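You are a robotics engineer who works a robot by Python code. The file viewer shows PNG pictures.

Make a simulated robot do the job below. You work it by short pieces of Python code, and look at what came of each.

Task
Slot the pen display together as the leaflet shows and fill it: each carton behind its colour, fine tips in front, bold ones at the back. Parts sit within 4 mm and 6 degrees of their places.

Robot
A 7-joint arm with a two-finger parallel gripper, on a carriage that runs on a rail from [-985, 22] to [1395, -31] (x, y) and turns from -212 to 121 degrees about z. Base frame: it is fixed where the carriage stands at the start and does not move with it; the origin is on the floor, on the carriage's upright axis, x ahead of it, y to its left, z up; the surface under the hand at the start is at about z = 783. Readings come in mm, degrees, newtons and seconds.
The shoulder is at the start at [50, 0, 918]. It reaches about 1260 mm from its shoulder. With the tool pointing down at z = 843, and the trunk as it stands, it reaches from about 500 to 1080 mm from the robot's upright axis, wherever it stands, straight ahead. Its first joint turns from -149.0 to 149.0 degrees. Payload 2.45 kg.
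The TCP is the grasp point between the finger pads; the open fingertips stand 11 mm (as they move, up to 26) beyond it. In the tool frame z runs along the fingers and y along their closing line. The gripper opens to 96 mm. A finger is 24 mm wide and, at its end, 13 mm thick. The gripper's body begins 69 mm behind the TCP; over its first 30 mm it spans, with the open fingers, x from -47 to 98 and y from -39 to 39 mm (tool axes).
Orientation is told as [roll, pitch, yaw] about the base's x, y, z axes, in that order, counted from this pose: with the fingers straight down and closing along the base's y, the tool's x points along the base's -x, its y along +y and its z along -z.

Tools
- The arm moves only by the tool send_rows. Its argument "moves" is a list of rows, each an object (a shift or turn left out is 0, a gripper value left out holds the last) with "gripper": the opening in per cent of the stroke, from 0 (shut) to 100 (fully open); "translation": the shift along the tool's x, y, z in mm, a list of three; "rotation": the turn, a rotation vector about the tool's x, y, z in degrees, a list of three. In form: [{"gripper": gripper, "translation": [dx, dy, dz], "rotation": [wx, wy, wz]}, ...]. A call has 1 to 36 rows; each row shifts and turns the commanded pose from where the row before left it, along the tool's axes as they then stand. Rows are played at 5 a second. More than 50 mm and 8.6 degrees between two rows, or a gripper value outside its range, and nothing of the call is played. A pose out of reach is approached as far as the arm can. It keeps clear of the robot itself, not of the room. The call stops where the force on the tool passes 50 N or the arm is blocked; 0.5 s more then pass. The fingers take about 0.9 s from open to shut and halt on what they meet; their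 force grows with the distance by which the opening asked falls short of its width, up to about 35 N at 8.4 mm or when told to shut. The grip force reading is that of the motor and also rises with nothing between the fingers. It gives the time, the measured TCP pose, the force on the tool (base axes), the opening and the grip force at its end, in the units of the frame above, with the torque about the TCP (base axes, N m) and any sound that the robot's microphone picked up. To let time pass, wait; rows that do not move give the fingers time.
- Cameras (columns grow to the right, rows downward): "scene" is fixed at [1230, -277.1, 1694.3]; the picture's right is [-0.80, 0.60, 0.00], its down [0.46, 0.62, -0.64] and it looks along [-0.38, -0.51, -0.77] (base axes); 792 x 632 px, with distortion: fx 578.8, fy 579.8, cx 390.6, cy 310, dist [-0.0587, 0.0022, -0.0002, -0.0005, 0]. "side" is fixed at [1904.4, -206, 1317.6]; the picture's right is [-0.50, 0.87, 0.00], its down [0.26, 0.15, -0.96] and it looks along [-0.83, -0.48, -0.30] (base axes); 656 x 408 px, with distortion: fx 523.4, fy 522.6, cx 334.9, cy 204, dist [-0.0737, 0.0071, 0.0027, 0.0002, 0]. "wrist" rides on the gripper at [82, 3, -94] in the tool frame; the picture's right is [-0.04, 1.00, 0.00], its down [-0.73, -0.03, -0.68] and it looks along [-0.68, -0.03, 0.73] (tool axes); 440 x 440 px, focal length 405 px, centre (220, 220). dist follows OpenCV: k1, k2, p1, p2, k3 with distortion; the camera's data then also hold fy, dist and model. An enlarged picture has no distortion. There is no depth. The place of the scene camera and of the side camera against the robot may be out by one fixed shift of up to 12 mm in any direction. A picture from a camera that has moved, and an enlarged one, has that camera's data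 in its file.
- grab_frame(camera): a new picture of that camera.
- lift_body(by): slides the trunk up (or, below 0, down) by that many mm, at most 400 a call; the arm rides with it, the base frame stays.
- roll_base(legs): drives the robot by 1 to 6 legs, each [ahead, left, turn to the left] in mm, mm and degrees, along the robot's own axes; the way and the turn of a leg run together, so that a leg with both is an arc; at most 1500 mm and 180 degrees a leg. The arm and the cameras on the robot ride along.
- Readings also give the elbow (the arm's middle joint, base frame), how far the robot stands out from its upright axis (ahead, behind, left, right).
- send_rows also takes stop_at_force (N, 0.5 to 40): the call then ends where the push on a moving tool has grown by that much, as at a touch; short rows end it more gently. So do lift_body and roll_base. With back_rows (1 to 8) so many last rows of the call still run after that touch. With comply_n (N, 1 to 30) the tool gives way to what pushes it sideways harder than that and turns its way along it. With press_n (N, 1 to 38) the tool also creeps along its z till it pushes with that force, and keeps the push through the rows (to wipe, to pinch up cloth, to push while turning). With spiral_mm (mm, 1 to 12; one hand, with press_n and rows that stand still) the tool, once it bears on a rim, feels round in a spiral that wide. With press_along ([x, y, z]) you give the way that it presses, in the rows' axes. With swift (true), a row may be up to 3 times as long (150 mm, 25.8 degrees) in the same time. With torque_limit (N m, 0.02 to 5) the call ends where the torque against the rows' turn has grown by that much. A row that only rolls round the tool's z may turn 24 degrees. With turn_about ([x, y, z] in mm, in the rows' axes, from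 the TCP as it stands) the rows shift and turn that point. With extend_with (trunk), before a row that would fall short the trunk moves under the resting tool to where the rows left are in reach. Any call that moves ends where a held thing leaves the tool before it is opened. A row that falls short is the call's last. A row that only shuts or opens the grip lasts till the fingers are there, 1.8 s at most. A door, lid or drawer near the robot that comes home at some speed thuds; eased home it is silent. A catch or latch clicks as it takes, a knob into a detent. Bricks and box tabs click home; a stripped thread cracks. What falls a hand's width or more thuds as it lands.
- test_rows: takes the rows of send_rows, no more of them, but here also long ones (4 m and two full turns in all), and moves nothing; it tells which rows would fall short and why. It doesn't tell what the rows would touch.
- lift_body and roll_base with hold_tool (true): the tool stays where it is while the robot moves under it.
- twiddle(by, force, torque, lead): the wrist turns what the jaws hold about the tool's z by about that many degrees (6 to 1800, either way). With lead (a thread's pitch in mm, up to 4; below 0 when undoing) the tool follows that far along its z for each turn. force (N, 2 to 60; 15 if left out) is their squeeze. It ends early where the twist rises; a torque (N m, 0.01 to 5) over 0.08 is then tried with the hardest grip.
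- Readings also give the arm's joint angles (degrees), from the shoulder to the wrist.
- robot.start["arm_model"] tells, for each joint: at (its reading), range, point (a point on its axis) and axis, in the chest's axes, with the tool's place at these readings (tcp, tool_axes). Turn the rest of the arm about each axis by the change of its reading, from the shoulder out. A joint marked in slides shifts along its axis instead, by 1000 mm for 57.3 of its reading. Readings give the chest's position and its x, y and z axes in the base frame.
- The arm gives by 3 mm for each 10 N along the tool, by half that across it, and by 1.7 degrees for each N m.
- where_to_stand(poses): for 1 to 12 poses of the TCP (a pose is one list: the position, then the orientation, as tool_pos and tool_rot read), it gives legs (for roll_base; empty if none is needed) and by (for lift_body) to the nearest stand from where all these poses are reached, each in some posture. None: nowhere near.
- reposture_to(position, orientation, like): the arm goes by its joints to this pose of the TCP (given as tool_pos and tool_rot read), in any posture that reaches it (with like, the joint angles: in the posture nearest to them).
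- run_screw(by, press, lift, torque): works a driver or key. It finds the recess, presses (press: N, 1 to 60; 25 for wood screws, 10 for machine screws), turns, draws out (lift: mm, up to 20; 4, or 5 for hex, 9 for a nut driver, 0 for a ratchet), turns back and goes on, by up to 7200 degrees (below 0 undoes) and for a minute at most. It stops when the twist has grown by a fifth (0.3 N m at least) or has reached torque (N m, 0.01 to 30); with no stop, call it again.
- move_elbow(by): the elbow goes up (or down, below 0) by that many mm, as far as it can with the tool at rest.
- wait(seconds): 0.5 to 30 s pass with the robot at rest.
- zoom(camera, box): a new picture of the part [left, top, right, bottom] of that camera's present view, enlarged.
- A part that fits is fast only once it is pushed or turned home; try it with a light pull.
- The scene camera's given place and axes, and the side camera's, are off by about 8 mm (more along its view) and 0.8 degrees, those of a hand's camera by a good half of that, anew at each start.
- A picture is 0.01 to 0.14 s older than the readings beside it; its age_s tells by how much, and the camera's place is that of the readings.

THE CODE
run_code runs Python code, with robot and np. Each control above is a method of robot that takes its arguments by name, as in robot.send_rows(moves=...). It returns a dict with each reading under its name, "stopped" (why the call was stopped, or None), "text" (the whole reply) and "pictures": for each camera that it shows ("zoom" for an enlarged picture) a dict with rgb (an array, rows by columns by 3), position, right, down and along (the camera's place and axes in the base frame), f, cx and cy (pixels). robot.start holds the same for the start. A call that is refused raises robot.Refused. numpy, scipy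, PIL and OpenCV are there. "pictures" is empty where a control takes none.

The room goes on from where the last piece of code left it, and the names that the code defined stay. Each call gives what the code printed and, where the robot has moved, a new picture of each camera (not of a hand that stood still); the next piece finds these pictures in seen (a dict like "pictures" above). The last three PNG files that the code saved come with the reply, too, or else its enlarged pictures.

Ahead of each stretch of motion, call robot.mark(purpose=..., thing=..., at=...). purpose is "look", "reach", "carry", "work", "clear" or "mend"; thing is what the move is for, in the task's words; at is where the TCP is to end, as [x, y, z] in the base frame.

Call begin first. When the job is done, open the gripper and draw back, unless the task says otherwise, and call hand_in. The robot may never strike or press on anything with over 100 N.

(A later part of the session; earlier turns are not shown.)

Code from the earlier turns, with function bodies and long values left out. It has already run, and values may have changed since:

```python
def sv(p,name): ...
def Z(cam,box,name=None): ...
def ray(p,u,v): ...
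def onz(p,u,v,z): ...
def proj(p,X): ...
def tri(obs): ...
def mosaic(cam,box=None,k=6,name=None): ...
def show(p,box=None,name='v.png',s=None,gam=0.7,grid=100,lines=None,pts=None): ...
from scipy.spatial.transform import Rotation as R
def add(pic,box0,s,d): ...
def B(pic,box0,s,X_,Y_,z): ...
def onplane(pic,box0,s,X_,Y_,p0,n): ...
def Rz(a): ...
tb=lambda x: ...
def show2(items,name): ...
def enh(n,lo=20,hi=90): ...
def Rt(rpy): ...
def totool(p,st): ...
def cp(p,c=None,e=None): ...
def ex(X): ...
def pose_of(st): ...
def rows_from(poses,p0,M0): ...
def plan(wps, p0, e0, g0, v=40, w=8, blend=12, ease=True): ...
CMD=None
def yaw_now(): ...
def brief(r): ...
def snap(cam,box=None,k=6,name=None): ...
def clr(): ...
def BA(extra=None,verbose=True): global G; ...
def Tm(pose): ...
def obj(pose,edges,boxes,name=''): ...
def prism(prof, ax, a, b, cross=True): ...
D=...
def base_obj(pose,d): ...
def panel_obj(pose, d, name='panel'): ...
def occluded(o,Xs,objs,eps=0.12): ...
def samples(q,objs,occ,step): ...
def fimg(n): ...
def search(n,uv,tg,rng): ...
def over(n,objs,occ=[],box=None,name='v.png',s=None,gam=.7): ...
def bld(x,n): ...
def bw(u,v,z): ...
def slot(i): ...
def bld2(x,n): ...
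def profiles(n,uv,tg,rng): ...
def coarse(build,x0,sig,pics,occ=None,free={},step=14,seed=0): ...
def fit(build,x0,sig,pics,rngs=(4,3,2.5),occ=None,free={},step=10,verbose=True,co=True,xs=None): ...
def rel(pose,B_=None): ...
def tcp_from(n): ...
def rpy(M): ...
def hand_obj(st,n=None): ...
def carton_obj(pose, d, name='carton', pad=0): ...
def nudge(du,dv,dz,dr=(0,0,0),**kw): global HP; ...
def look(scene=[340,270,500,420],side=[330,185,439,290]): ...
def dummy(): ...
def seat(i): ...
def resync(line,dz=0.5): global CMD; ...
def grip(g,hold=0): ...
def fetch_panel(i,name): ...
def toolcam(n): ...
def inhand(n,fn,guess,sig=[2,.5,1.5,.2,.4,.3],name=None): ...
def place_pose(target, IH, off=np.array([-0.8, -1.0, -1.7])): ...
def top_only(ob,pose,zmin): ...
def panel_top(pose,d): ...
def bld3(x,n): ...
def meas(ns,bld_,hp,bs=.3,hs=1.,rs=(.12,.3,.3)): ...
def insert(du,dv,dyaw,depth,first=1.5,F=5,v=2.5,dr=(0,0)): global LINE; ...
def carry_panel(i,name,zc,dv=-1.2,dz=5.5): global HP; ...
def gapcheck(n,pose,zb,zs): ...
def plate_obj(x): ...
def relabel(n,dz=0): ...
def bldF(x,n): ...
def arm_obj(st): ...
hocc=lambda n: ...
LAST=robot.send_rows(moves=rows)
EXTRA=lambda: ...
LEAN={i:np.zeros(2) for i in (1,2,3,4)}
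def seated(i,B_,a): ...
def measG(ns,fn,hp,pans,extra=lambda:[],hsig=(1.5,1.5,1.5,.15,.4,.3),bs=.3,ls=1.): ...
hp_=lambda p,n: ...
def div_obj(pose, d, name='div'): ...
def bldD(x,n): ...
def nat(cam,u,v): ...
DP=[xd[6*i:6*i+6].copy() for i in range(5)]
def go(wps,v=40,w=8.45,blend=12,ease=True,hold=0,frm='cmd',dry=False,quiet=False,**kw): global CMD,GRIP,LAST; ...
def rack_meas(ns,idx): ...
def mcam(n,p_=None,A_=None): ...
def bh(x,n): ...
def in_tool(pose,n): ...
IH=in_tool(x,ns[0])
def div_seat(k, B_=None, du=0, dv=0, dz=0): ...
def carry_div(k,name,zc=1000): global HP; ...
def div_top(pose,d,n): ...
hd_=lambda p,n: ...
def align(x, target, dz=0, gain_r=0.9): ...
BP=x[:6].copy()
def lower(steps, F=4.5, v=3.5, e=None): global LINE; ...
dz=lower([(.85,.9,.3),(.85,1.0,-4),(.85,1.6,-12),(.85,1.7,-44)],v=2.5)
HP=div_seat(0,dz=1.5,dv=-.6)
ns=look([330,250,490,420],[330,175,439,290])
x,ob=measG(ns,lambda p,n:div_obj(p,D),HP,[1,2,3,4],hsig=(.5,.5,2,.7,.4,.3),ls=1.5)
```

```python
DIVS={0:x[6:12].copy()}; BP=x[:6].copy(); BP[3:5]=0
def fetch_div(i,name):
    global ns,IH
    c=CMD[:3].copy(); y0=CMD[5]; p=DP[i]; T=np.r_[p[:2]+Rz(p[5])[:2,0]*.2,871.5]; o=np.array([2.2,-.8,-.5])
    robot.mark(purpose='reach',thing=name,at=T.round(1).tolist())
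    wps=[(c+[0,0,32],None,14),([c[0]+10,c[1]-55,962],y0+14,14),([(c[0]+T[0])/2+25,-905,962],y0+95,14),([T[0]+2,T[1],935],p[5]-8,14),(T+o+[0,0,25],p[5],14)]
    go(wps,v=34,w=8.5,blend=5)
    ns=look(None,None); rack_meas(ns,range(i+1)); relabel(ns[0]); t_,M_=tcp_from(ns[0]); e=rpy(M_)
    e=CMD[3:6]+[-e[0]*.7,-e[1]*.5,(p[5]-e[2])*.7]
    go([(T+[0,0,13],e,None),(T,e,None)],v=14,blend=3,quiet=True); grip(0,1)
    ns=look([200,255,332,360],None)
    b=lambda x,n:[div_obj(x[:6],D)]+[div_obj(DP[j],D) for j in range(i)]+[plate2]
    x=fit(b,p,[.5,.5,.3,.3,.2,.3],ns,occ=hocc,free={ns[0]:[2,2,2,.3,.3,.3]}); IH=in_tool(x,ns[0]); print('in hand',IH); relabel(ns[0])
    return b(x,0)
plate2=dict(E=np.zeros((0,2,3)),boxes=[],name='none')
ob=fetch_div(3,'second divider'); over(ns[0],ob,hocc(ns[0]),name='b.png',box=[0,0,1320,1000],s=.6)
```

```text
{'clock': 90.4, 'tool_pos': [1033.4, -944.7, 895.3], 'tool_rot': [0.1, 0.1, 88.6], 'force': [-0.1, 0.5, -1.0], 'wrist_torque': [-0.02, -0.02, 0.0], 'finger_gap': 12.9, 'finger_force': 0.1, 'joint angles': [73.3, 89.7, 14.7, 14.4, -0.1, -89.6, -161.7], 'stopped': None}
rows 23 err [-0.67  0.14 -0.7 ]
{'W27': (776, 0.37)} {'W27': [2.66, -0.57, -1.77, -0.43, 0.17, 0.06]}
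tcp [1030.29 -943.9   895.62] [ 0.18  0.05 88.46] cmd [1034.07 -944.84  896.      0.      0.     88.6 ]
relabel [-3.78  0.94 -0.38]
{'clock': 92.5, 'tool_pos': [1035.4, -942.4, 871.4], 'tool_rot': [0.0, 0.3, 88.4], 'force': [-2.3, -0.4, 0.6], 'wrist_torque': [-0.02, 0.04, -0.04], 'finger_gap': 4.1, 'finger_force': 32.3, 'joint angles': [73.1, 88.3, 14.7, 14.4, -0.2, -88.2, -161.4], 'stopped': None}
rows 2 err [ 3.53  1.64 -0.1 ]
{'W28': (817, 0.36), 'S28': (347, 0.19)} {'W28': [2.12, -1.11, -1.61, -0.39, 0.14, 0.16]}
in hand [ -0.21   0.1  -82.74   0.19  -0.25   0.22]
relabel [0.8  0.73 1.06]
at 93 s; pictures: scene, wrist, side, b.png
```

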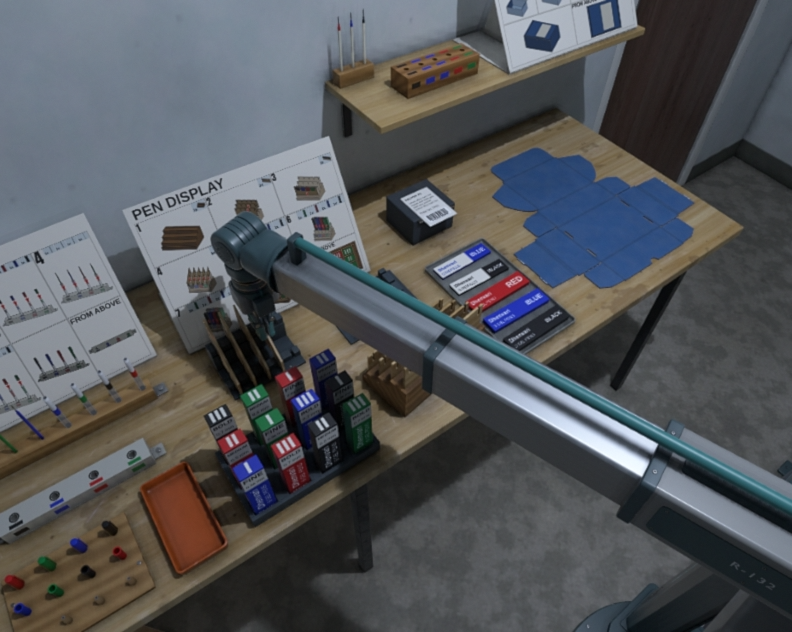

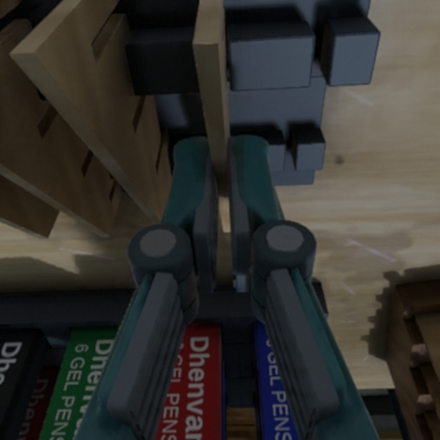

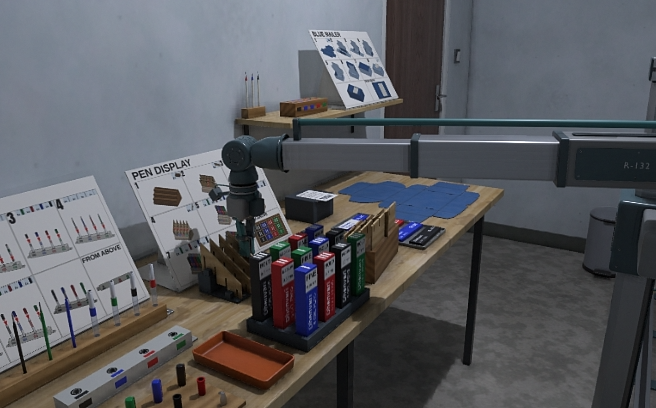

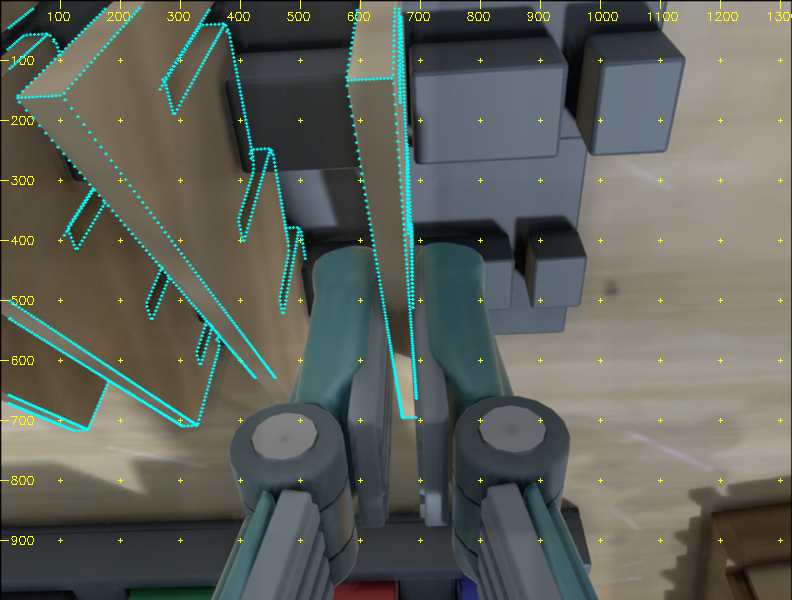

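```python
def carry_div(k,name,zc=1004,off=np.array([3.0,-.9,-1.2])):
    global HP,ns,x,ob
    HP=div_seat(k,du=-.15,dv=-.2,dz=66.5); HP[5]-=.35; T=place_pose(HP,IH,off); c=CMD[:3].copy(); ya=HP[5]-IH[5]; y0=CMD[5]
    robot.mark(purpose='carry',thing=name,at=(T-[0,0,66]).round(1).tolist())
    m=np.array([c[0]-95,-925,965])
    wps=[(c+[0,0,26],None,0),(c+[-35,3,62],y0-4,0),(m,y0-45,0),([T[0]+25,T[1]-75,zc],ya+22,0),([T[0]+1,T[1]-8,zc],ya,0),(T+[0,0,12],ya,0),(T,[-IH[3]*.5,-IH[4]*.5,ya],0)]
    go(wps,v=34,w=8.5,blend=4,hold=1)
    see_div(HP,1.5)
def see_div(hp,s=1.,fn=None):
    global ns,x,ob
    ns=look([330,250,500,420],[330,175,439,290]); x,ob=measG(ns,fn or hd_,hp,[1,2,3,4],lambda:[div_obj(p,D) for p in DIVS.values()],hsig=(s,s,s,.5,.4,.3),ls=.5); print('hand',in_tool(x[6:12],ns[0]))
carry_div(-2,'second divider'); print(rel(div_seat(-2)))
over(ns[0],ob,hocc(ns[0]),name='a.png',box=[0,0,1320,800],s=.6,gam=.6); over(ns[1],ob,hocc(ns[1]),name='b.png',s=.9)
```

```text
{'clock': 98.0, 'tool_pos': [722.3, -760.8, 973.0], 'tool_rot': [-0.4, 0.3, -81.8], 'force': [-1.0, 0.4, 0.6], 'wrist_torque': [0.02, 0.01, 0.0], 'finger_gap': 4.1, 'finger_force': 32.8, 'joint angles': [92.2, 95.6, 8.4, 8.2, -0.4, -95.9, -10.2], 'stopped': None}
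rows 26 err [ 2.3   0.06 -0.74]
{'W29': (689, 0.22), 'S29': (1096, 0.27), 'D29': (537, 0.37)} {'W29': [1.9, -0.1, 2.15, -0.61, 0.14, 0.05], 'D29': [-0.16, 0.01, 0.24, 0.0, 0.01, 0.02]}
base [ 801.83 -692.94  784.32   -0.03   -0.01    8.48] rel [-87.9  -56.3  106.04  -0.53  -0.05 -90.12] lean [-0.75 -0.03 -0.56  0.09  0.03 -0.03  0.31 -0.01]
tcp [ 724.13 -762.28  972.61] [ -0.34   0.08 -81.91] cmd [ 720.   -760.86  973.74   -0.1     0.12  -82.11]
hand [ -0.71  -0.35 -82.25  -0.19  -0.13   0.27]
[-87.75 -55.95  39.14   0.     0.   -90.  ]
at 98 s; pictures: scene, wrist, side, a.png, b.png
```

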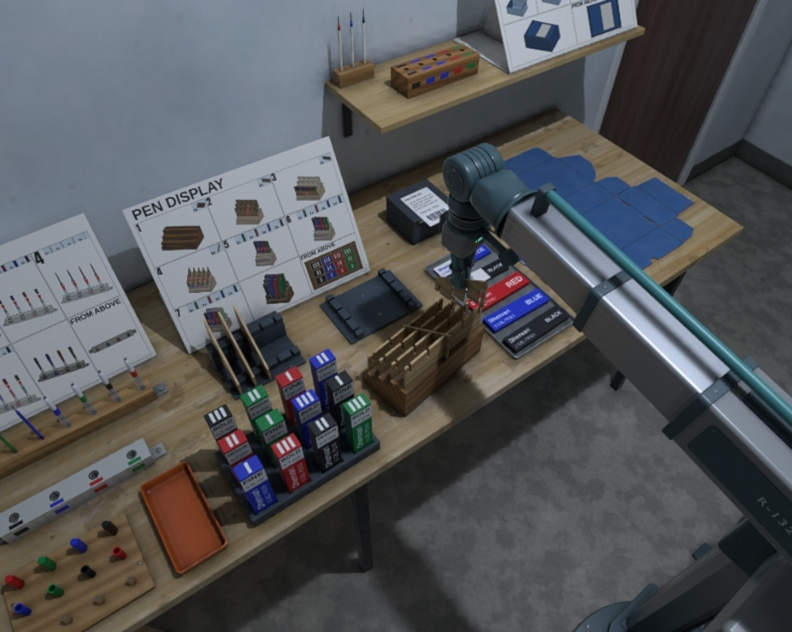

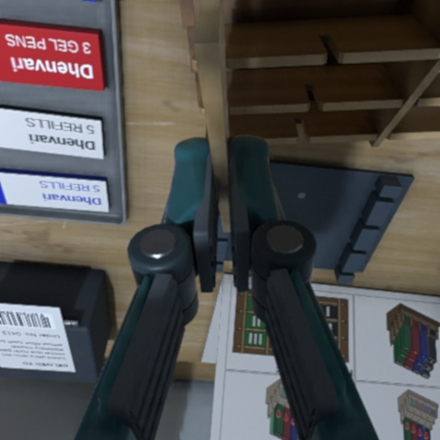

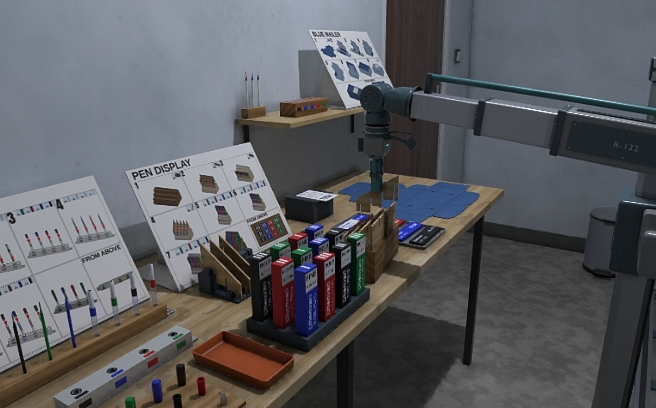

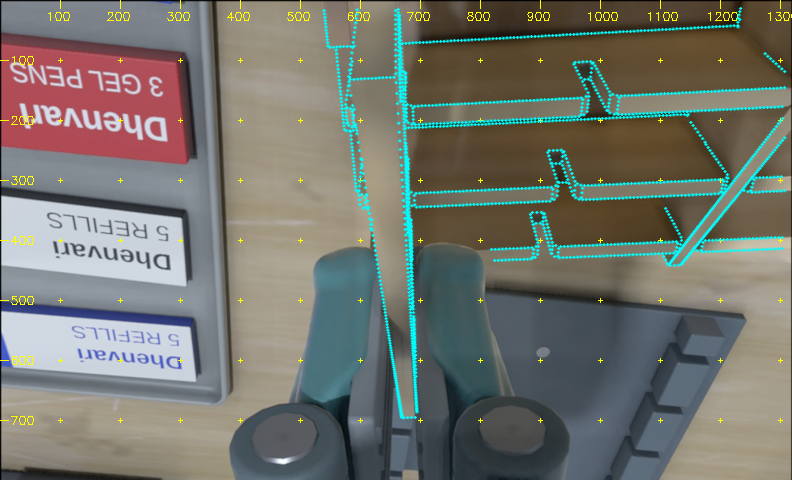

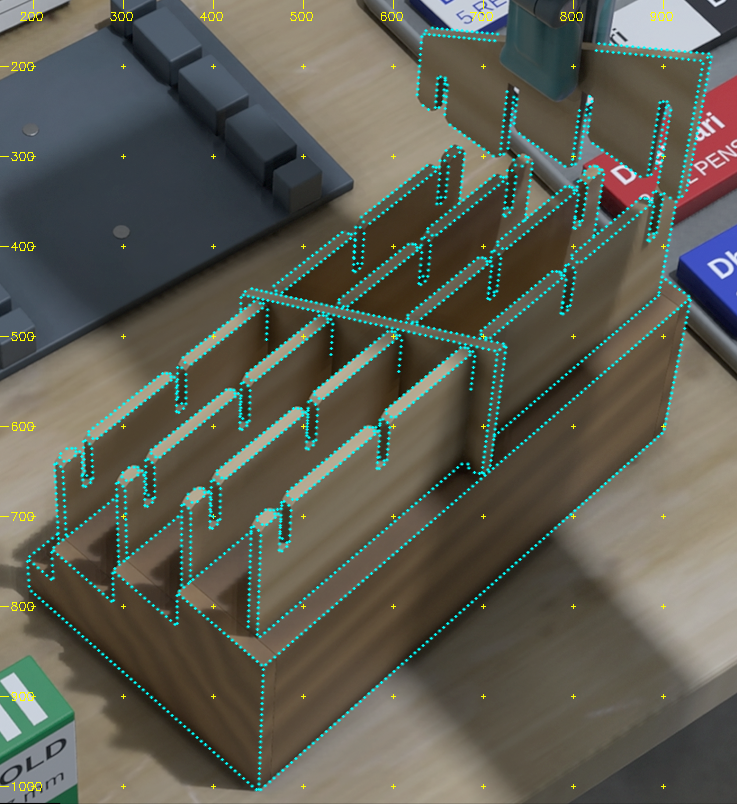

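```python
def sink(k,du,dv,dyaw=0,droll=0):
    global HP
    h0=rel(x[6:12],x[:6])[2]-39.14; e=CMD[3:6]+[droll,0,dyaw]
    dz=lower([(du,dv,-3),(du,dv,-h0-2.5)],v=4,e=e)
    HP=div_seat(k,dz=h0-dz); see_div(HP,.8); relabel(ns[0]); return rel(x[6:12],x[:6])[2]-39.14
print(sink(-2,-.35,.25,-.15)); dummy()
```

```text
{'clock': 102.4, 'tool_pos': [722.0, -760.0, 906.0], 'tool_rot': [-0.4, 0.3, -82.3], 'force': [0.5, 0.4, 0.9], 'wrist_torque': [-0.05, -0.02, 0.03], 'finger_gap': 4.1, 'finger_force': 32.9, 'joint angles': [92.3, 90.5, 8.3, 8.1, -0.4, -90.7, -9.8], 'stopped': "stopped in row 18: the force on the tool changed by as much as was asked; the commanded pose now lies on the row's line, as far along as the tool got"}
rows 18 err [2.38 0.67 1.66]
went down 67.0
{'W30': (742, 0.41), 'S30': (947, 0.25), 'D30': (413, 0.31)} {'W30': [0.87, 1.42, 2.18, -0.51, 0.03, 0.04], 'D30': [-0.08, 0.07, 0.32, 0.0, 0.0, 0.01]}
base [ 801.77 -693.05  784.24   -0.03   -0.      8.5 ] rel [-88.31 -56.61  38.89  -0.26  -0.07 -90.91] lean [-0.8   0.2  -0.54  0.34  0.05  0.42  0.32  0.78]
tcp [ 723.4  -762.76  905.4 ] [ -0.42   0.1  -82.4 ] cmd [ 719.62 -760.67  906.74   -0.1     0.12  -82.26]
hand [ -0.6    0.09 -82.28   0.15  -0.17  -0.01]
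relabel [ 3.78 -2.1  -1.34]
-0.25147260390589565
at 102 s; pictures: scene, wrist, side, _d.png
```

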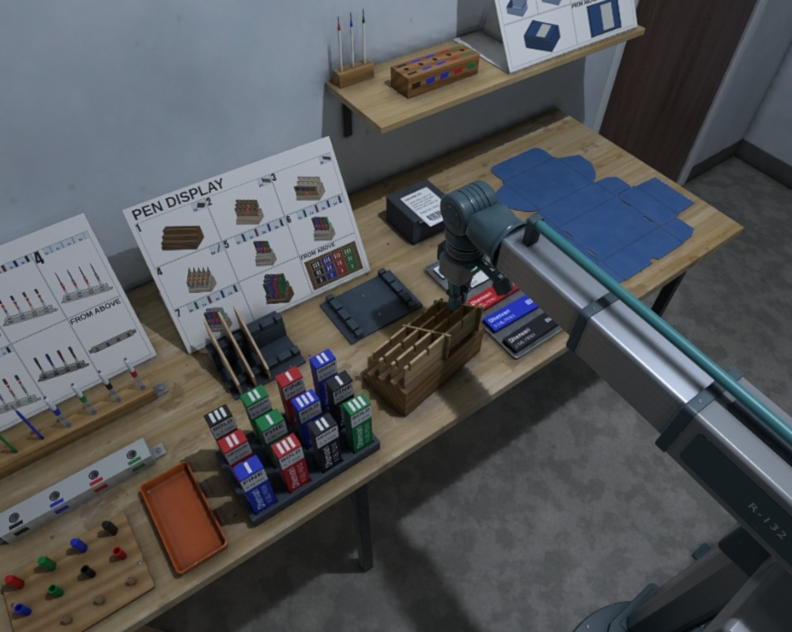

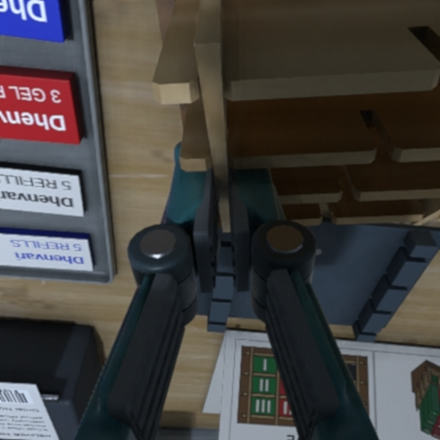

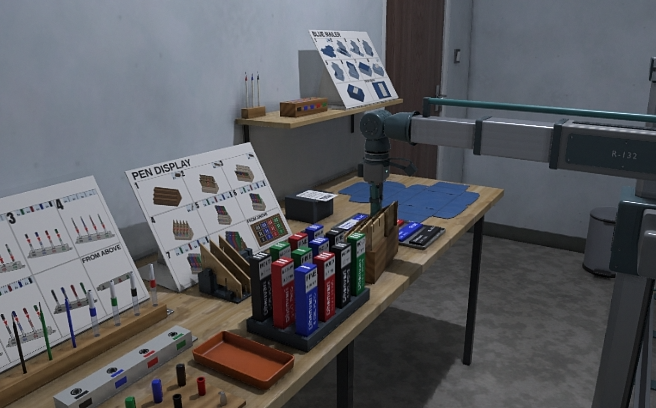

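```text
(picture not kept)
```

```python
def let_div(k,name):
    global BP
    DIVS[k]=x[6:12].copy(); BP=x[:6].copy(); BP[3:5]=0
    robot.mark(purpose='clear',thing=name,at=(CMD[:3]+[0,0,32]).round(1).tolist()); grip(14)
def fetch_div(i,name):
    global ns,IH
    c=CMD[:3].copy(); y0=CMD[5]; p=DP[i]; T=np.r_[p[:2]+Rz(p[5])[:2,0]*0,870.8]; o=np.array([3.7,-1.2,-.5])
    robot.mark(purpose='reach',thing=name,at=T.round(1).tolist())
    wps=[(c+[0,0,34],None,14),([c[0]+10,c[1]-55,965],y0+14,14),([(c[0]+T[0])/2+10,-910,965],y0+95,14),([T[0]+2,T[1],935],p[5]-8,14),(T+o+[0,0,25],[0,0,p[5]],14)]
    go(wps,v=34,w=8.5,blend=5,quiet=True)
    ns=look(None,None); rack_meas(ns,range(i+1)); relabel(ns[0]); t_,M_=tcp_from(ns[0]); e=rpy(M_)
    e=CMD[3:6]+[-e[0]*.5,-e[1]*.3,(p[5]-e[2])*.5]; T2=T+np.r_[(CMD[:2]-T[:2])*.25,0]
    go([(T2+[0,0,13],e,None),(T2,e,None)],v=14,blend=3,quiet=True); grip(0,1)
    ns=look([195,255,327,360],None)
    b=lambda x,n:[div_obj(x[:6],D)]+[div_obj(DP[j],D) for j in range(i)]
    x=fit(b,p,[.5,.5,.3,.3,.2,.3],ns,occ=hocc,free={ns[0]:[2,2,2,.3,.3,.3]}); IH=in_tool(x,ns[0]); print('in hand',IH); relabel(ns[0])
let_div(-2,'second divider'); fetch_div(2,'third divider')
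assert -3<IH[0]<0.7 and 3<LAST['finger_gap']<5
carry_div(-1,'third divider',off=np.array([3.8,-1.3,-1.1])); print(rel(div_seat(-1))); over(ns[1],ob,hocc(ns[1]),name='b.png',s=.9)
```

```text
{'clock': 103.2, 'tool_pos': [722.0, -760.1, 906.0], 'tool_rot': [-0.4, 0.3, -82.3], 'force': [0.2, 0.0, 0.0], 'wrist_torque': [0.01, -0.01, -0.02], 'finger_gap': 12.9, 'finger_force': 0.0, 'joint angles': [92.3, 90.5, 8.3, 8.1, -0.4, -90.7, -9.8], 'stopped': None}
rows 1 err [-1.4   2.66  0.6 ]
{'W31': (649, 0.54)} {'W31': [2.56, -1.85, -0.88, -0.41, 0.09, 0.1]}
tcp [1061.5  -942.87  896.15] [ 0.21 -0.06 88.49] cmd [1065.21 -946.12  895.3     0.      0.     88.57]
relabel [-3.72  3.25  0.85]
{'clock': 110.3, 'tool_pos': [1065.3, -944.8, 870.4], 'tool_rot': [0.1, 0.0, 88.4], 'force': [-0.8, -0.2, -0.1], 'wrist_torque': [0.0, 0.01, 0.02], 'finger_gap': 4.0, 'finger_force': 32.6, 'joint angles': [71.5, 88.3, 15.0, 14.8, -0.1, -88.3, -159.8], 'stopped': None}
rows 2 err [ 3.79 -0.4  -0.4 ]
{'W32': (695, 0.37), 'S32': (193, 0.2)} {'W32': [1.73, 0.23, -0.95, -0.38, 0.14, 0.03]}
in hand [  0.61   0.28 -81.52   0.34   0.05  -0.05]
relabel [-0.01 -0.98  0.47]
{'clock': 115.8, 'tool_pos': [765.5, -754.3, 972.1], 'tool_rot': [-0.2, 0.4, -82.0], 'force': [-0.3, 0.1, 0.6], 'wrist_torque': [-0.02, -0.03, 0.0], 'finger_gap': 4.0, 'finger_force': 33.1, 'joint angles': [89.1, 95.6, 8.2, 8.0, -0.2, -96.0, -7.1], 'stopped': None}
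rows 26 err [ 2.99 -1.1  -0.4 ]
{'W33': (957, 0.22), 'S33': (1026, 0.27), 'D33': (593, 0.37)} {'W33': [1.6, 0.28, 2.08, -0.53, 0.05, 0.01], 'D33': [-0.11, 0.01, 0.17, 0.0, 0.01, 0.01]}
base [ 801.9  -692.92  784.38   -0.02   -0.01    8.49] rel [-46.19 -57.02 106.76  -0.62   0.17 -90.26] lean [-0.92  0.25 -0.63  0.23  0.01  0.39  0.24  0.77]
tcp [ 765.46 -756.    971.7 ] [ -0.26   0.1  -81.93] cmd [ 762.51 -753.2   972.5    -0.17   -0.03  -81.8 ]
hand [  0.15  -0.47 -80.56  -0.35   0.07   0.15]
[-43.72 -55.95  39.14   0.     0.   -90.  ]
at 116 s; pictures: scene, wrist, side, b.png
```

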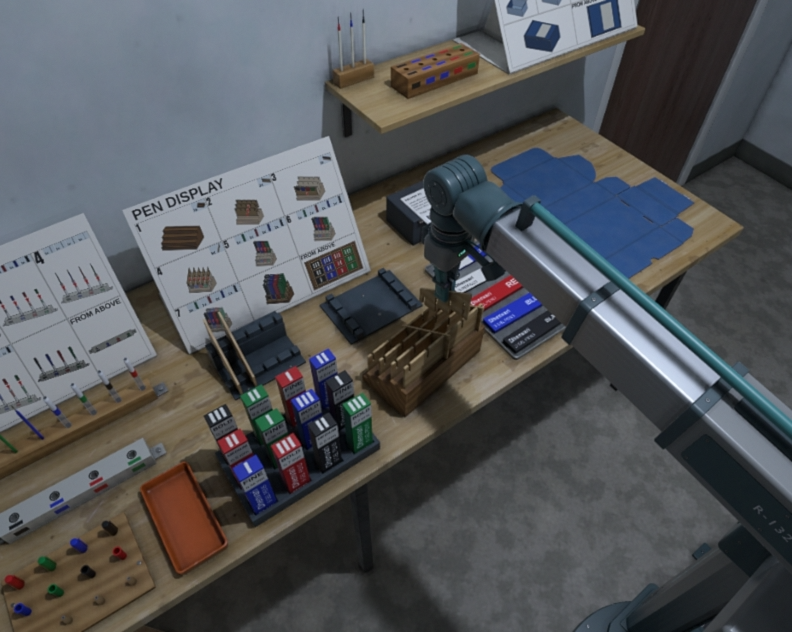

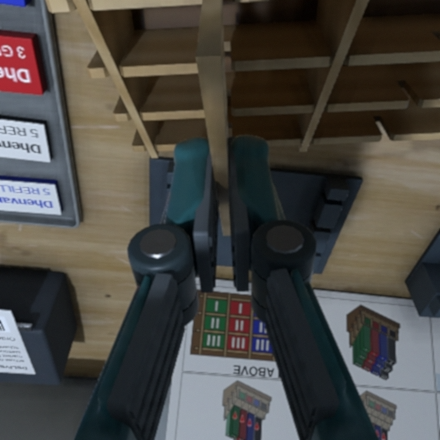

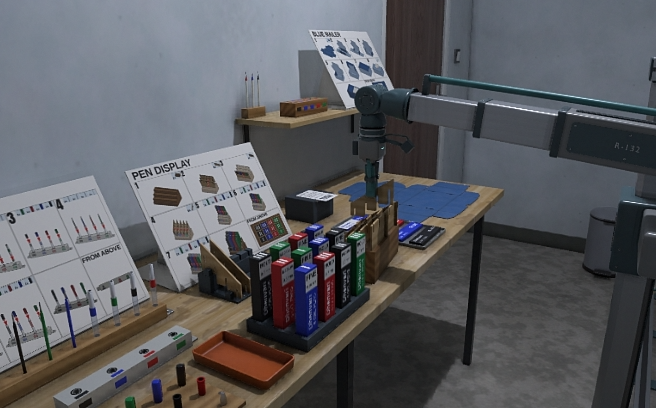

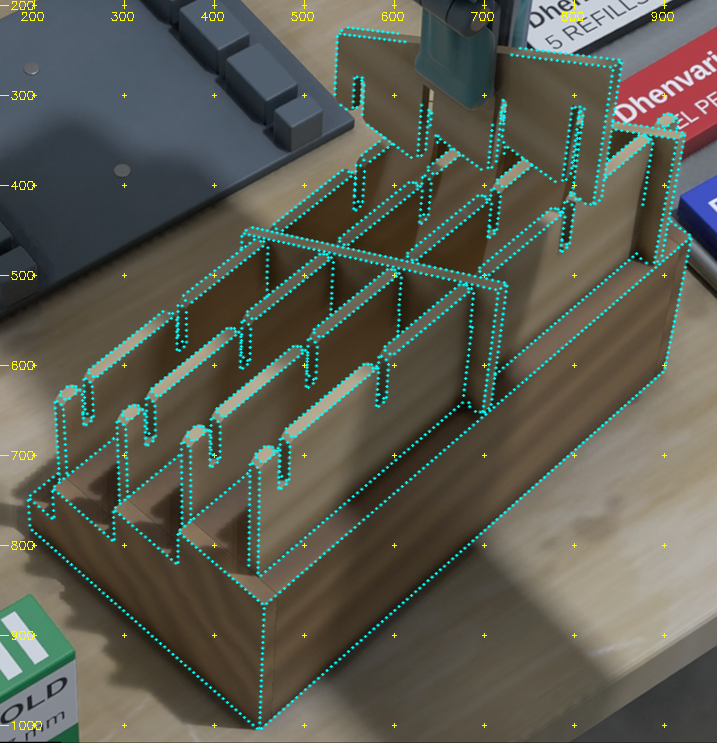

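```python
def div_corr(k):
    r_=rel(x[6:12],x[:6]); M=R.from_euler('xyz',r_[3:],degrees=True).as_matrix(); du=[];dv=[]
    for i in (1,2,3,4):
        a=LEAN[i]; top=r_[:3]+M@[(2.5-i)*D['pv'],0,20.2+19.9*(i-1)]
        du.append(0.3+a[0]+k*D['np_']-top[0]); dv.append(slot(i)[0]+.25-np.radians(a[1])*50-top[1])
    print('du',np.round(du,2),'dv',np.round(dv,2))
    return np.mean(du),np.mean(dv),np.degrees(np.polyfit(np.arange(4)*D['pv'],du,1)[0])*-1
du,dv,dy=div_corr(-1); print(du,dv,dy)
print(sink(-1,du,dv,0)); dummy()
```

```text
du [1.54 1.47 1.76 1.63] dv [0.91 0.99 0.91 0.63]
1.5986863661285486 0.8630417114069773 -0.10817004605279087
{'clock': 119.7, 'tool_pos': [765.3, -751.4, 904.4], 'tool_rot': [-0.2, 0.4, -81.8], 'force': [0.4, -0.1, 2.1], 'wrist_torque': [-0.15, -0.04, 0.02], 'finger_gap': 4.0, 'finger_force': 32.6, 'joint angles': [89.0, 90.4, 8.0, 7.9, -0.2, -90.6, -7.0], 'stopped': None}
rows 18 err [1.33 0.71 2.02]
went down 67.7
{'W34': (923, 0.3), 'S34': (857, 0.34), 'D34': (436, 0.4)} {'W34': [1.25, 1.24, 1.47, -0.33, -0.14, -0.05], 'D34': [0.03, 0.04, 0.23, 0.01, -0.0, 0.01]}
base [ 801.94 -692.9   784.41   -0.02   -0.01    8.48] rel [-44.67 -55.46  39.04  -0.32   0.21 -90.55] lean [-0.69 -0.59 -0.43 -0.24 -0.2  -0.08  0.19 -0.15]
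tcp [ 766.46 -754.07  904.65] [ -0.4    0.15 -81.92] cmd [ 763.97 -752.11  902.38   -0.17   -0.03  -81.8 ]
hand [  0.4    0.01 -81.2    0.08   0.06  -0.15]
relabel [ 2.49 -1.96  2.26]
-0.09976918202393392
at 120 s; pictures: scene, wrist, side, _d.png
```

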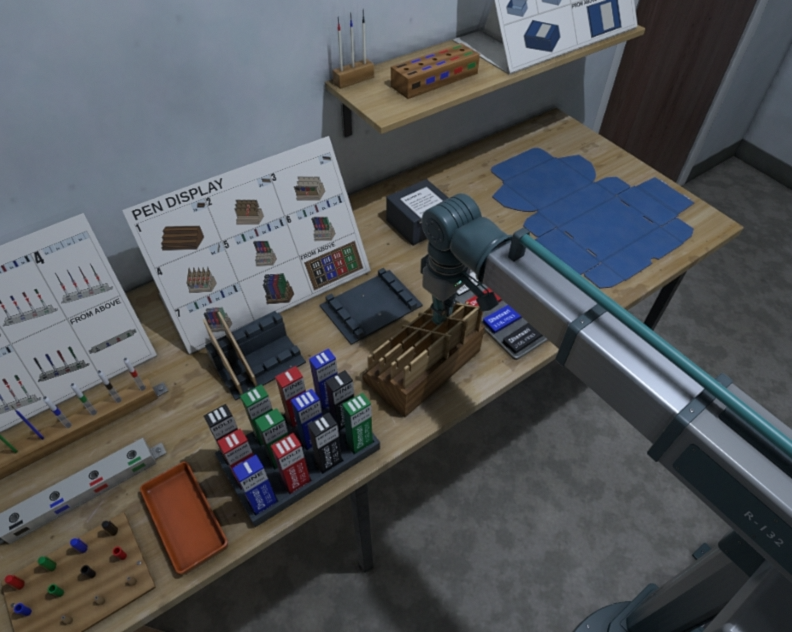

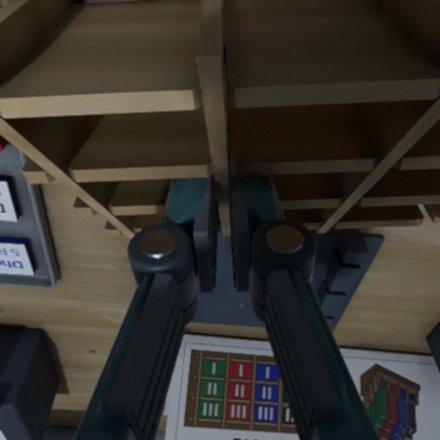

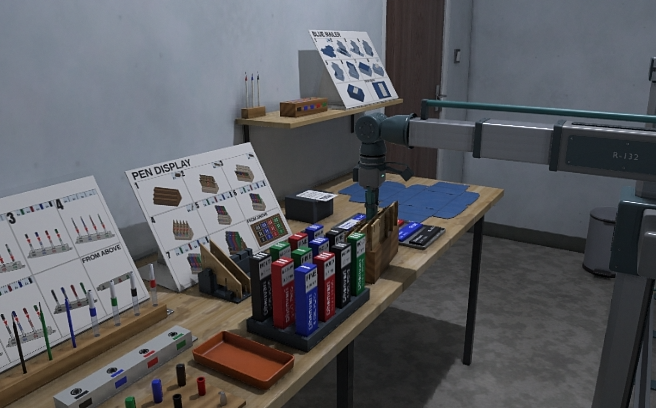

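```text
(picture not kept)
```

```python
CMD[2]-=1.2
def carry_div(k,name,zc=1004,off=np.array([2.9,-2.,-1.])):
    global HP,ns,x,ob
    HP=div_seat(k,du=-.4,dv=-.2,dz=66.5); HP[5]-=.35; T=place_pose(HP,IH*[1,0,1,0,0,0],off); c=CMD[:3].copy(); ya=HP[5]-IH[5]; y0=CMD[5]
    robot.mark(purpose='carry',thing=name,at=(T-[0,0,66]).round(1).tolist())
    m=np.array([min(c[0]-95,970),-925,970])
    wps=[(c+[0,0,26],None,0),(c+[-35,3,62],y0-4,0),(m,y0-50,0),([T[0]+12,T[1]-75,zc],ya+22,0),([T[0]+1,T[1]-8,zc],ya,0),(T+[0,0,12],ya,0),(T,[.1,-.1,ya],0)]
    go(wps,v=34,w=8.5,blend=4,hold=1)
    see_div(HP,1.5)
let_div(-1,'third divider'); fetch_div(1,'fourth divider')
assert -3<IH[0]<0.9 and 3<LAST['finger_gap']<5
carry_div(1,'fourth divider'); du,dv,dy=div_corr(1); print(du,dv,dy); over(ns[1],ob,hocc(ns[1]),name='b.png',s=.9); over(ns[0],ob,hocc(ns[0]),name='a.png',box=[0,0,1320,800],s=.6,gam=.6)
```

```text
{'clock': 120.5, 'tool_pos': [766.1, -750.7, 902.4], 'tool_rot': [-0.2, 0.0, -81.7], 'force': [0.4, 0.3, -0.9], 'wrist_torque': [-0.02, 0.0, 0.01], 'finger_gap': 13.1, 'finger_force': 0.0, 'joint angles': [89.0, 90.2, 8.0, 7.8, -0.2, -90.2, -7.1], 'stopped': None}
rows 1 err [-0.36  3.37 -1.05]
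{'W35': (430, 0.5)} {'W35': [2.36, -2.03, -0.76, -0.48, 0.15, -0.17]}
tcp [1091.74 -944.97  892.54] [-0.01 -0.27 89.  ] cmd [1094.92 -946.85  895.3     0.      0.     88.64]
relabel [-3.19  1.88 -2.76]
{'clock': 127.8, 'tool_pos': [1095.0, -945.0, 870.8], 'tool_rot': [0.2, -0.1, 88.8], 'force': [0.7, 0.3, 0.5], 'wrist_torque': [-0.03, 0.02, 0.02], 'finger_gap': 3.8, 'finger_force': 32.5, 'joint angles': [69.9, 88.3, 15.3, 15.1, 0.0, -88.4, -158.6], 'stopped': None}
rows 2 err [3.65 0.48 0.  ]
{'W36': (513, 0.37), 'S36': (50, 0.17)} {'W36': [3.26, -1.11, -1.32, -0.31, 0.08, -0.07]}
in hand [  0.05  -0.45 -81.17  -0.41   0.15  -0.1 ]
relabel [-0.41 -0.44  0.72]
{'clock': 133.3, 'tool_pos': [855.2, -738.8, 972.3], 'tool_rot': [-0.2, 0.2, -81.6], 'force': [-0.3, 0.5, -0.9], 'wrist_torque': [-0.02, 0.04, -0.02], 'finger_gap': 3.8, 'finger_force': 32.1, 'joint angles': [82.0, 95.7, 7.9, 7.8, -0.1, -95.8, -0.3], 'stopped': None}
rows 26 err [4.44 1.1  0.08]
{'W37': (978, 0.32), 'S37': (811, 0.43), 'D37': (587, 0.46)} {'W37': [1.26, 0.9, 1.69, -0.61, 0.13, 0.08], 'D37': [-0.0, 0.07, -0.03, 0.02, -0.0, 0.01]}
base [ 801.88 -692.91  784.47   -0.02   -0.      8.49] rel [ 44.99 -55.89 105.97  -0.29  -0.06 -90.07] lean [-0.68 -0.45 -0.39 -0.23 -0.11 -0.21  0.2  -0.48]
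tcp [ 855.02 -741.22  971.44] [ -0.14  -0.2  -81.58] cmd [ 850.76 -739.9   972.22    0.1    -0.1   -81.77]
hand [ -0.02  -0.24 -81.    -0.15   0.14  -0.  ]
du [-1.4  -1.24 -1.1  -0.93] dv [0.31 0.1  0.06 0.27]
-1.1681665029834924 0.18354764216411068 -0.29551879822655946
at 133 s; pictures: scene, wrist, side, b.png, a.png
```

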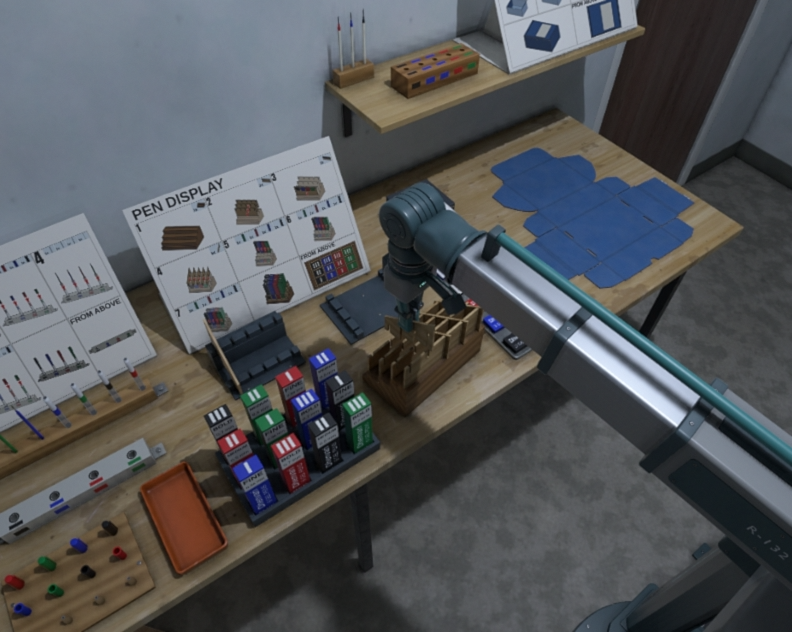

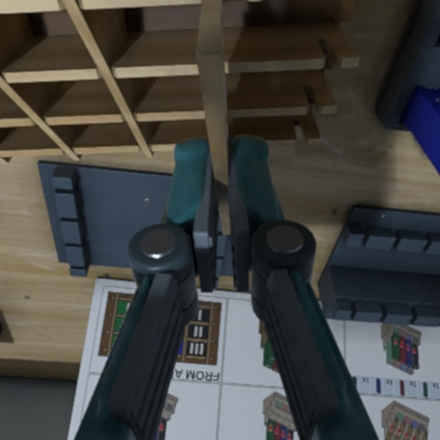

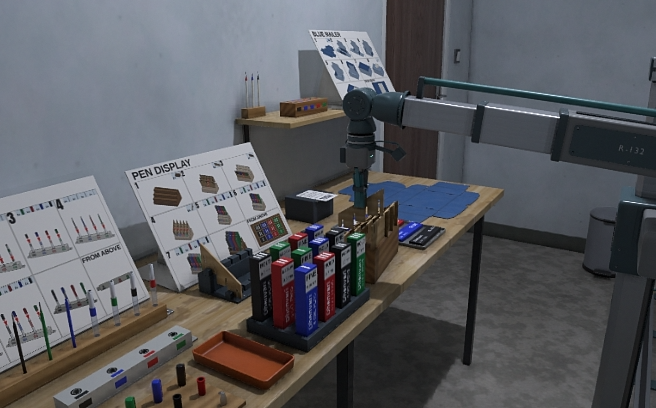

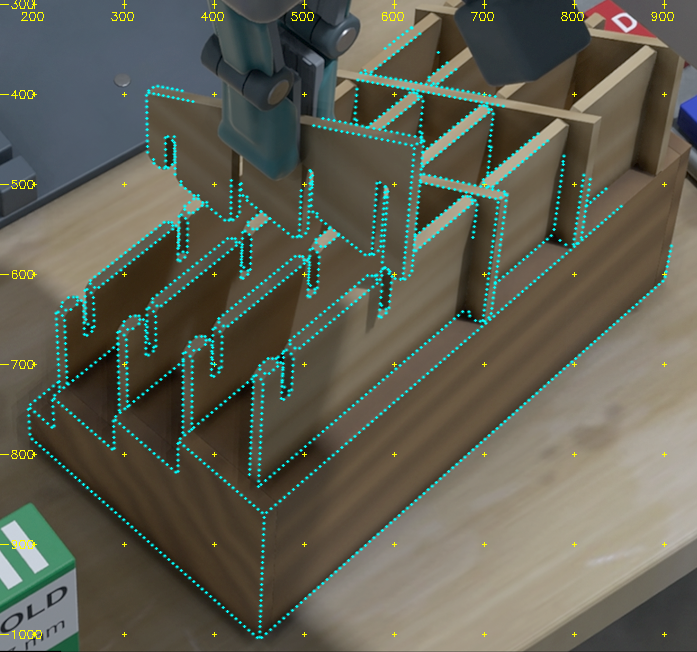

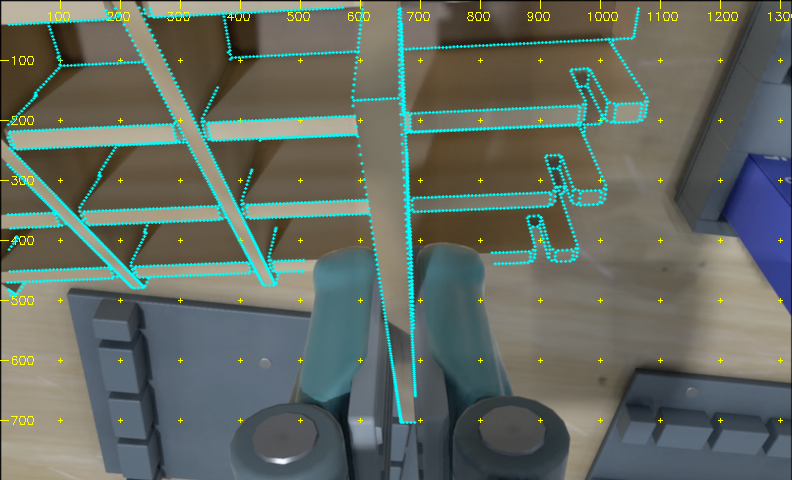

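```python
res=sink(1,-.95,0,-.15); print(res); dummy()
if abs(res)<1:
    if not LAST['stopped']: CMD[2]-=1.0
    let_div(1,'fourth divider'); fetch_div(0,'fifth divider')
    assert -3<IH[0]<0.9 and 3<LAST['finger_gap']<5
    carry_div(2,'fifth divider',off=np.array([3.9,-1.6,-1.])); du,dv,dy=div_corr(2); print(du,dv,dy); over(ns[1],ob,hocc(ns[1]),name='b.png',s=.9); over(ns[0],ob,hocc(ns[0]),name='a.png',box=[0,0,1320,800],s=.6,gam=.6)
```

```text
{'clock': 137.7, 'tool_pos': [854.4, -737.9, 904.2], 'tool_rot': [-0.1, 0.1, -82.0], 'force': [0.1, -0.1, 1.5], 'wrist_torque': [-0.01, -0.02, 0.03], 'finger_gap': 3.8, 'finger_force': 32.4, 'joint angles': [82.1, 90.4, 7.8, 7.7, -0.1, -90.5, 0.1], 'stopped': "stopped in row 18: the force on the tool changed by as much as was asked; the commanded pose now lies on the row's line, as far along as the tool got"}
rows 18 err [4.58 2.14 1.31]
went down 68.1
{'W38': (1023, 0.42), 'S38': (499, 0.35), 'D38': (419, 0.45)} {'W38': [-0.68, 0.45, 2.25, -0.35, 0.09, 0.1], 'D38': [-0.13, -0.01, 0.2, 0.01, 0.0, 0.0]}
base [ 801.96 -692.94  784.44   -0.02    0.01    8.43] rel [ 43.63 -56.11  38.87  -0.22   0.06 -90.43] lean [-0.67 -0.31 -0.39 -0.3  -0.19 -0.15 -0.29  0.  ]
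tcp [ 853.66 -741.79  904.52] [ -0.03  -0.06 -81.99] cmd [ 849.82 -740.04  904.12    0.1    -0.1   -81.92]
hand [  0.13  -0.31 -81.2   -0.19   0.12  -0.02]
relabel [ 3.84 -1.75  0.39]
-0.2692479525186542
{'clock': 138.2, 'tool_pos': [854.4, -737.9, 904.2], 'tool_rot': [-0.1, 0.1, -82.0], 'force': [0.2, 0.2, 1.5], 'wrist_torque': [0.0, -0.01, 0.03], 'finger_gap': 12.8, 'finger_force': 0.2, 'joint angles': [82.1, 90.4, 7.8, 7.7, -0.1, -90.5, 0.1], 'stopped': None}
rows 1 err [ 0.74  3.89 -0.32]
{'W39': (198, 0.29)} {'W39': [1.33, -1.88, 1.3, 0.02, -0.28, -1.48]}
tcp [1125.77 -945.15  892.53] [-0.79  0.28 89.48] cmd [1124.71 -947.47  895.3     0.      0.     88.72]
relabel [ 1.06  2.32 -2.77]
{'clock': 145.3, 'tool_pos': [1122.3, -946.2, 872.7], 'tool_rot': [0.1, -0.1, 88.8], 'force': [3.1, 1.0, 0.5], 'wrist_torque': [0.03, -0.09, 0.09], 'finger_gap': 4.2, 'finger_force': 32.4, 'joint angles': [68.4, 88.5, 15.6, 15.5, -0.1, -88.6, -157.0], 'stopped': None}
rows 2 err [ 0.1  -0.21  1.9 ]
{'W40': (133, 0.44), 'S40': (3, 1.47)} {'W40': [0.69, 0.71, -2.3, 0.04, 0.39, 0.44]}
in hand [  0.75  -1.47 -84.08  -1.24  -0.15   0.08]
relabel [-1.15 -0.72  3.38]
{'clock': 150.8, 'tool_pos': [893.8, -731.5, 976.0], 'tool_rot': [-0.2, 0.0, -82.1], 'force': [-0.6, 0.2, 0.6], 'wrist_torque': [-0.02, 0.03, 0.01], 'finger_gap': 4.2, 'finger_force': 32.6, 'joint angles': [78.9, 95.9, 7.9, 7.8, -0.2, -95.9, 3.3], 'stopped': None}
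rows 26 err [0.62 1.74 0.83]
{'W41': (880, 0.29), 'S41': (649, 0.39), 'D41': (585, 0.49)} {'W41': [-0.09, -0.22, 2.47, -0.54, 0.07, 0.03], 'D41': [0.01, -0.08, 0.25, 0.01, 0.0, 0.0]}
base [ 801.84 -692.93  784.51   -0.03    0.01    8.49] rel [ 82.79 -54.61 106.4   -0.79  -0.11 -90.49] lean [-0.67 -0.18 -0.36 -0.25 -0.12 -0.23 -0.08  0.02]
tcp [ 892.7  -733.89  974.55] [ -0.12  -0.3  -82.06] cmd [ 893.18 -733.24  975.17    0.1    -0.1   -82.  ]
hand [  0.27  -0.85 -83.64  -0.67   0.19   0.06]
du [5.   4.78 4.49 3.99] dv [-1.21 -1.19 -1.24 -1.49]
4.563107030080154 -1.2837713531897559 0.6266485175524195
at 151 s; pictures: scene, wrist, side, _d.png, b.png, a.png
```

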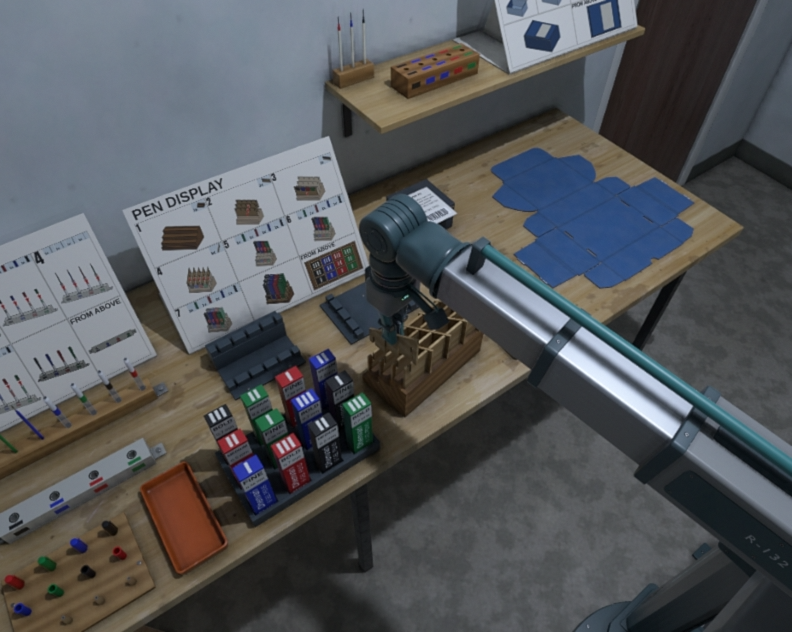

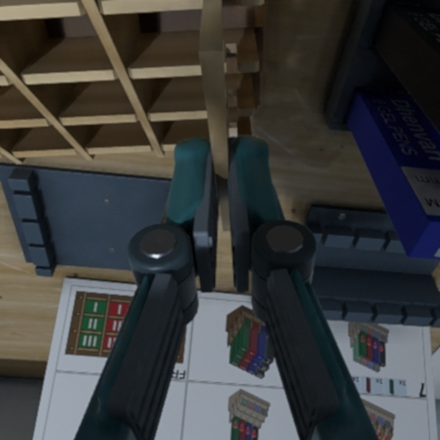

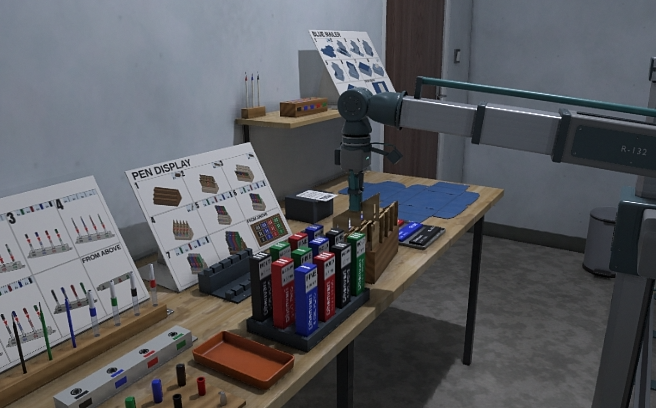

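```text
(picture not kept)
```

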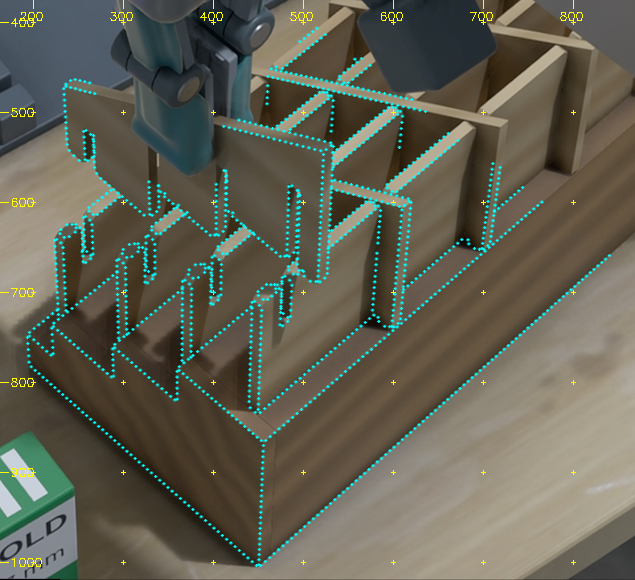

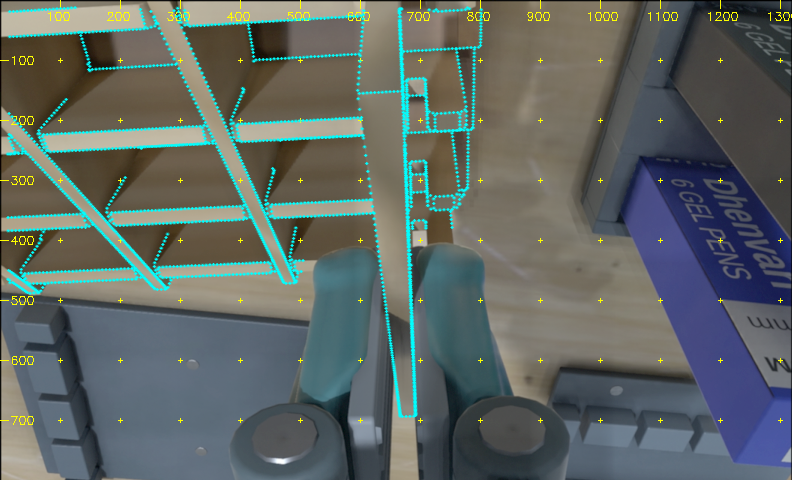

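```python
r0=rel(x[6:12],x[:6])
nudge(4.0,-1.2,-2,dr=(.35,0,.25),v=3,ease=False,hold=1)
HP=div_seat(2,du=-.4,dz=r0[2]-39.14-2); see_div(HP,1.); du,dv,dy=div_corr(2); print(du,dv,dy); dummy()
```

```text
{'clock': 151.7, 'tool_pos': [897.0, -733.5, 973.0], 'tool_rot': [0.5, -0.1, -81.5], 'force': [-0.9, -0.4, -1.2], 'wrist_torque': [0.0, 0.0, -0.04], 'finger_gap': 4.2, 'finger_force': 33.1, 'joint angles': [78.9, 95.7, 7.9, 7.8, 0.5, -95.6, 2.9], 'stopped': None}
rows 3 err [-0.31  0.34 -0.17]
{'W42': (815, 0.31), 'S42': (646, 0.41), 'D42': (576, 0.51)} {'W42': [-0.34, 0.52, 2.63, -0.56, 0.16, -0.08], 'D42': [0.06, -0.06, 0.14, 0.01, -0.0, 0.0]}
base [ 801.89 -692.89  784.54   -0.02    0.01    8.5 ] rel [ 87.38 -56.53 103.98  -0.02  -0.14 -89.97] lean [-0.73 -0.1  -0.39 -0.19 -0.17 -0.19 -0.02  0.04]
tcp [ 896.47 -735.19  972.05] [  0.56  -0.34 -81.49] cmd [ 897.31 -733.84  973.17    0.45   -0.1   -81.75]
hand [  0.23  -0.74 -83.52  -0.58   0.2    0.02]
du [0.21 0.56 0.79 0.94] dv [0.62 0.65 0.61 0.36]
0.6263530946740978 0.5586213513160896 -0.4579271613452521
at 152 s; pictures: scene, wrist, side, _d.png
```

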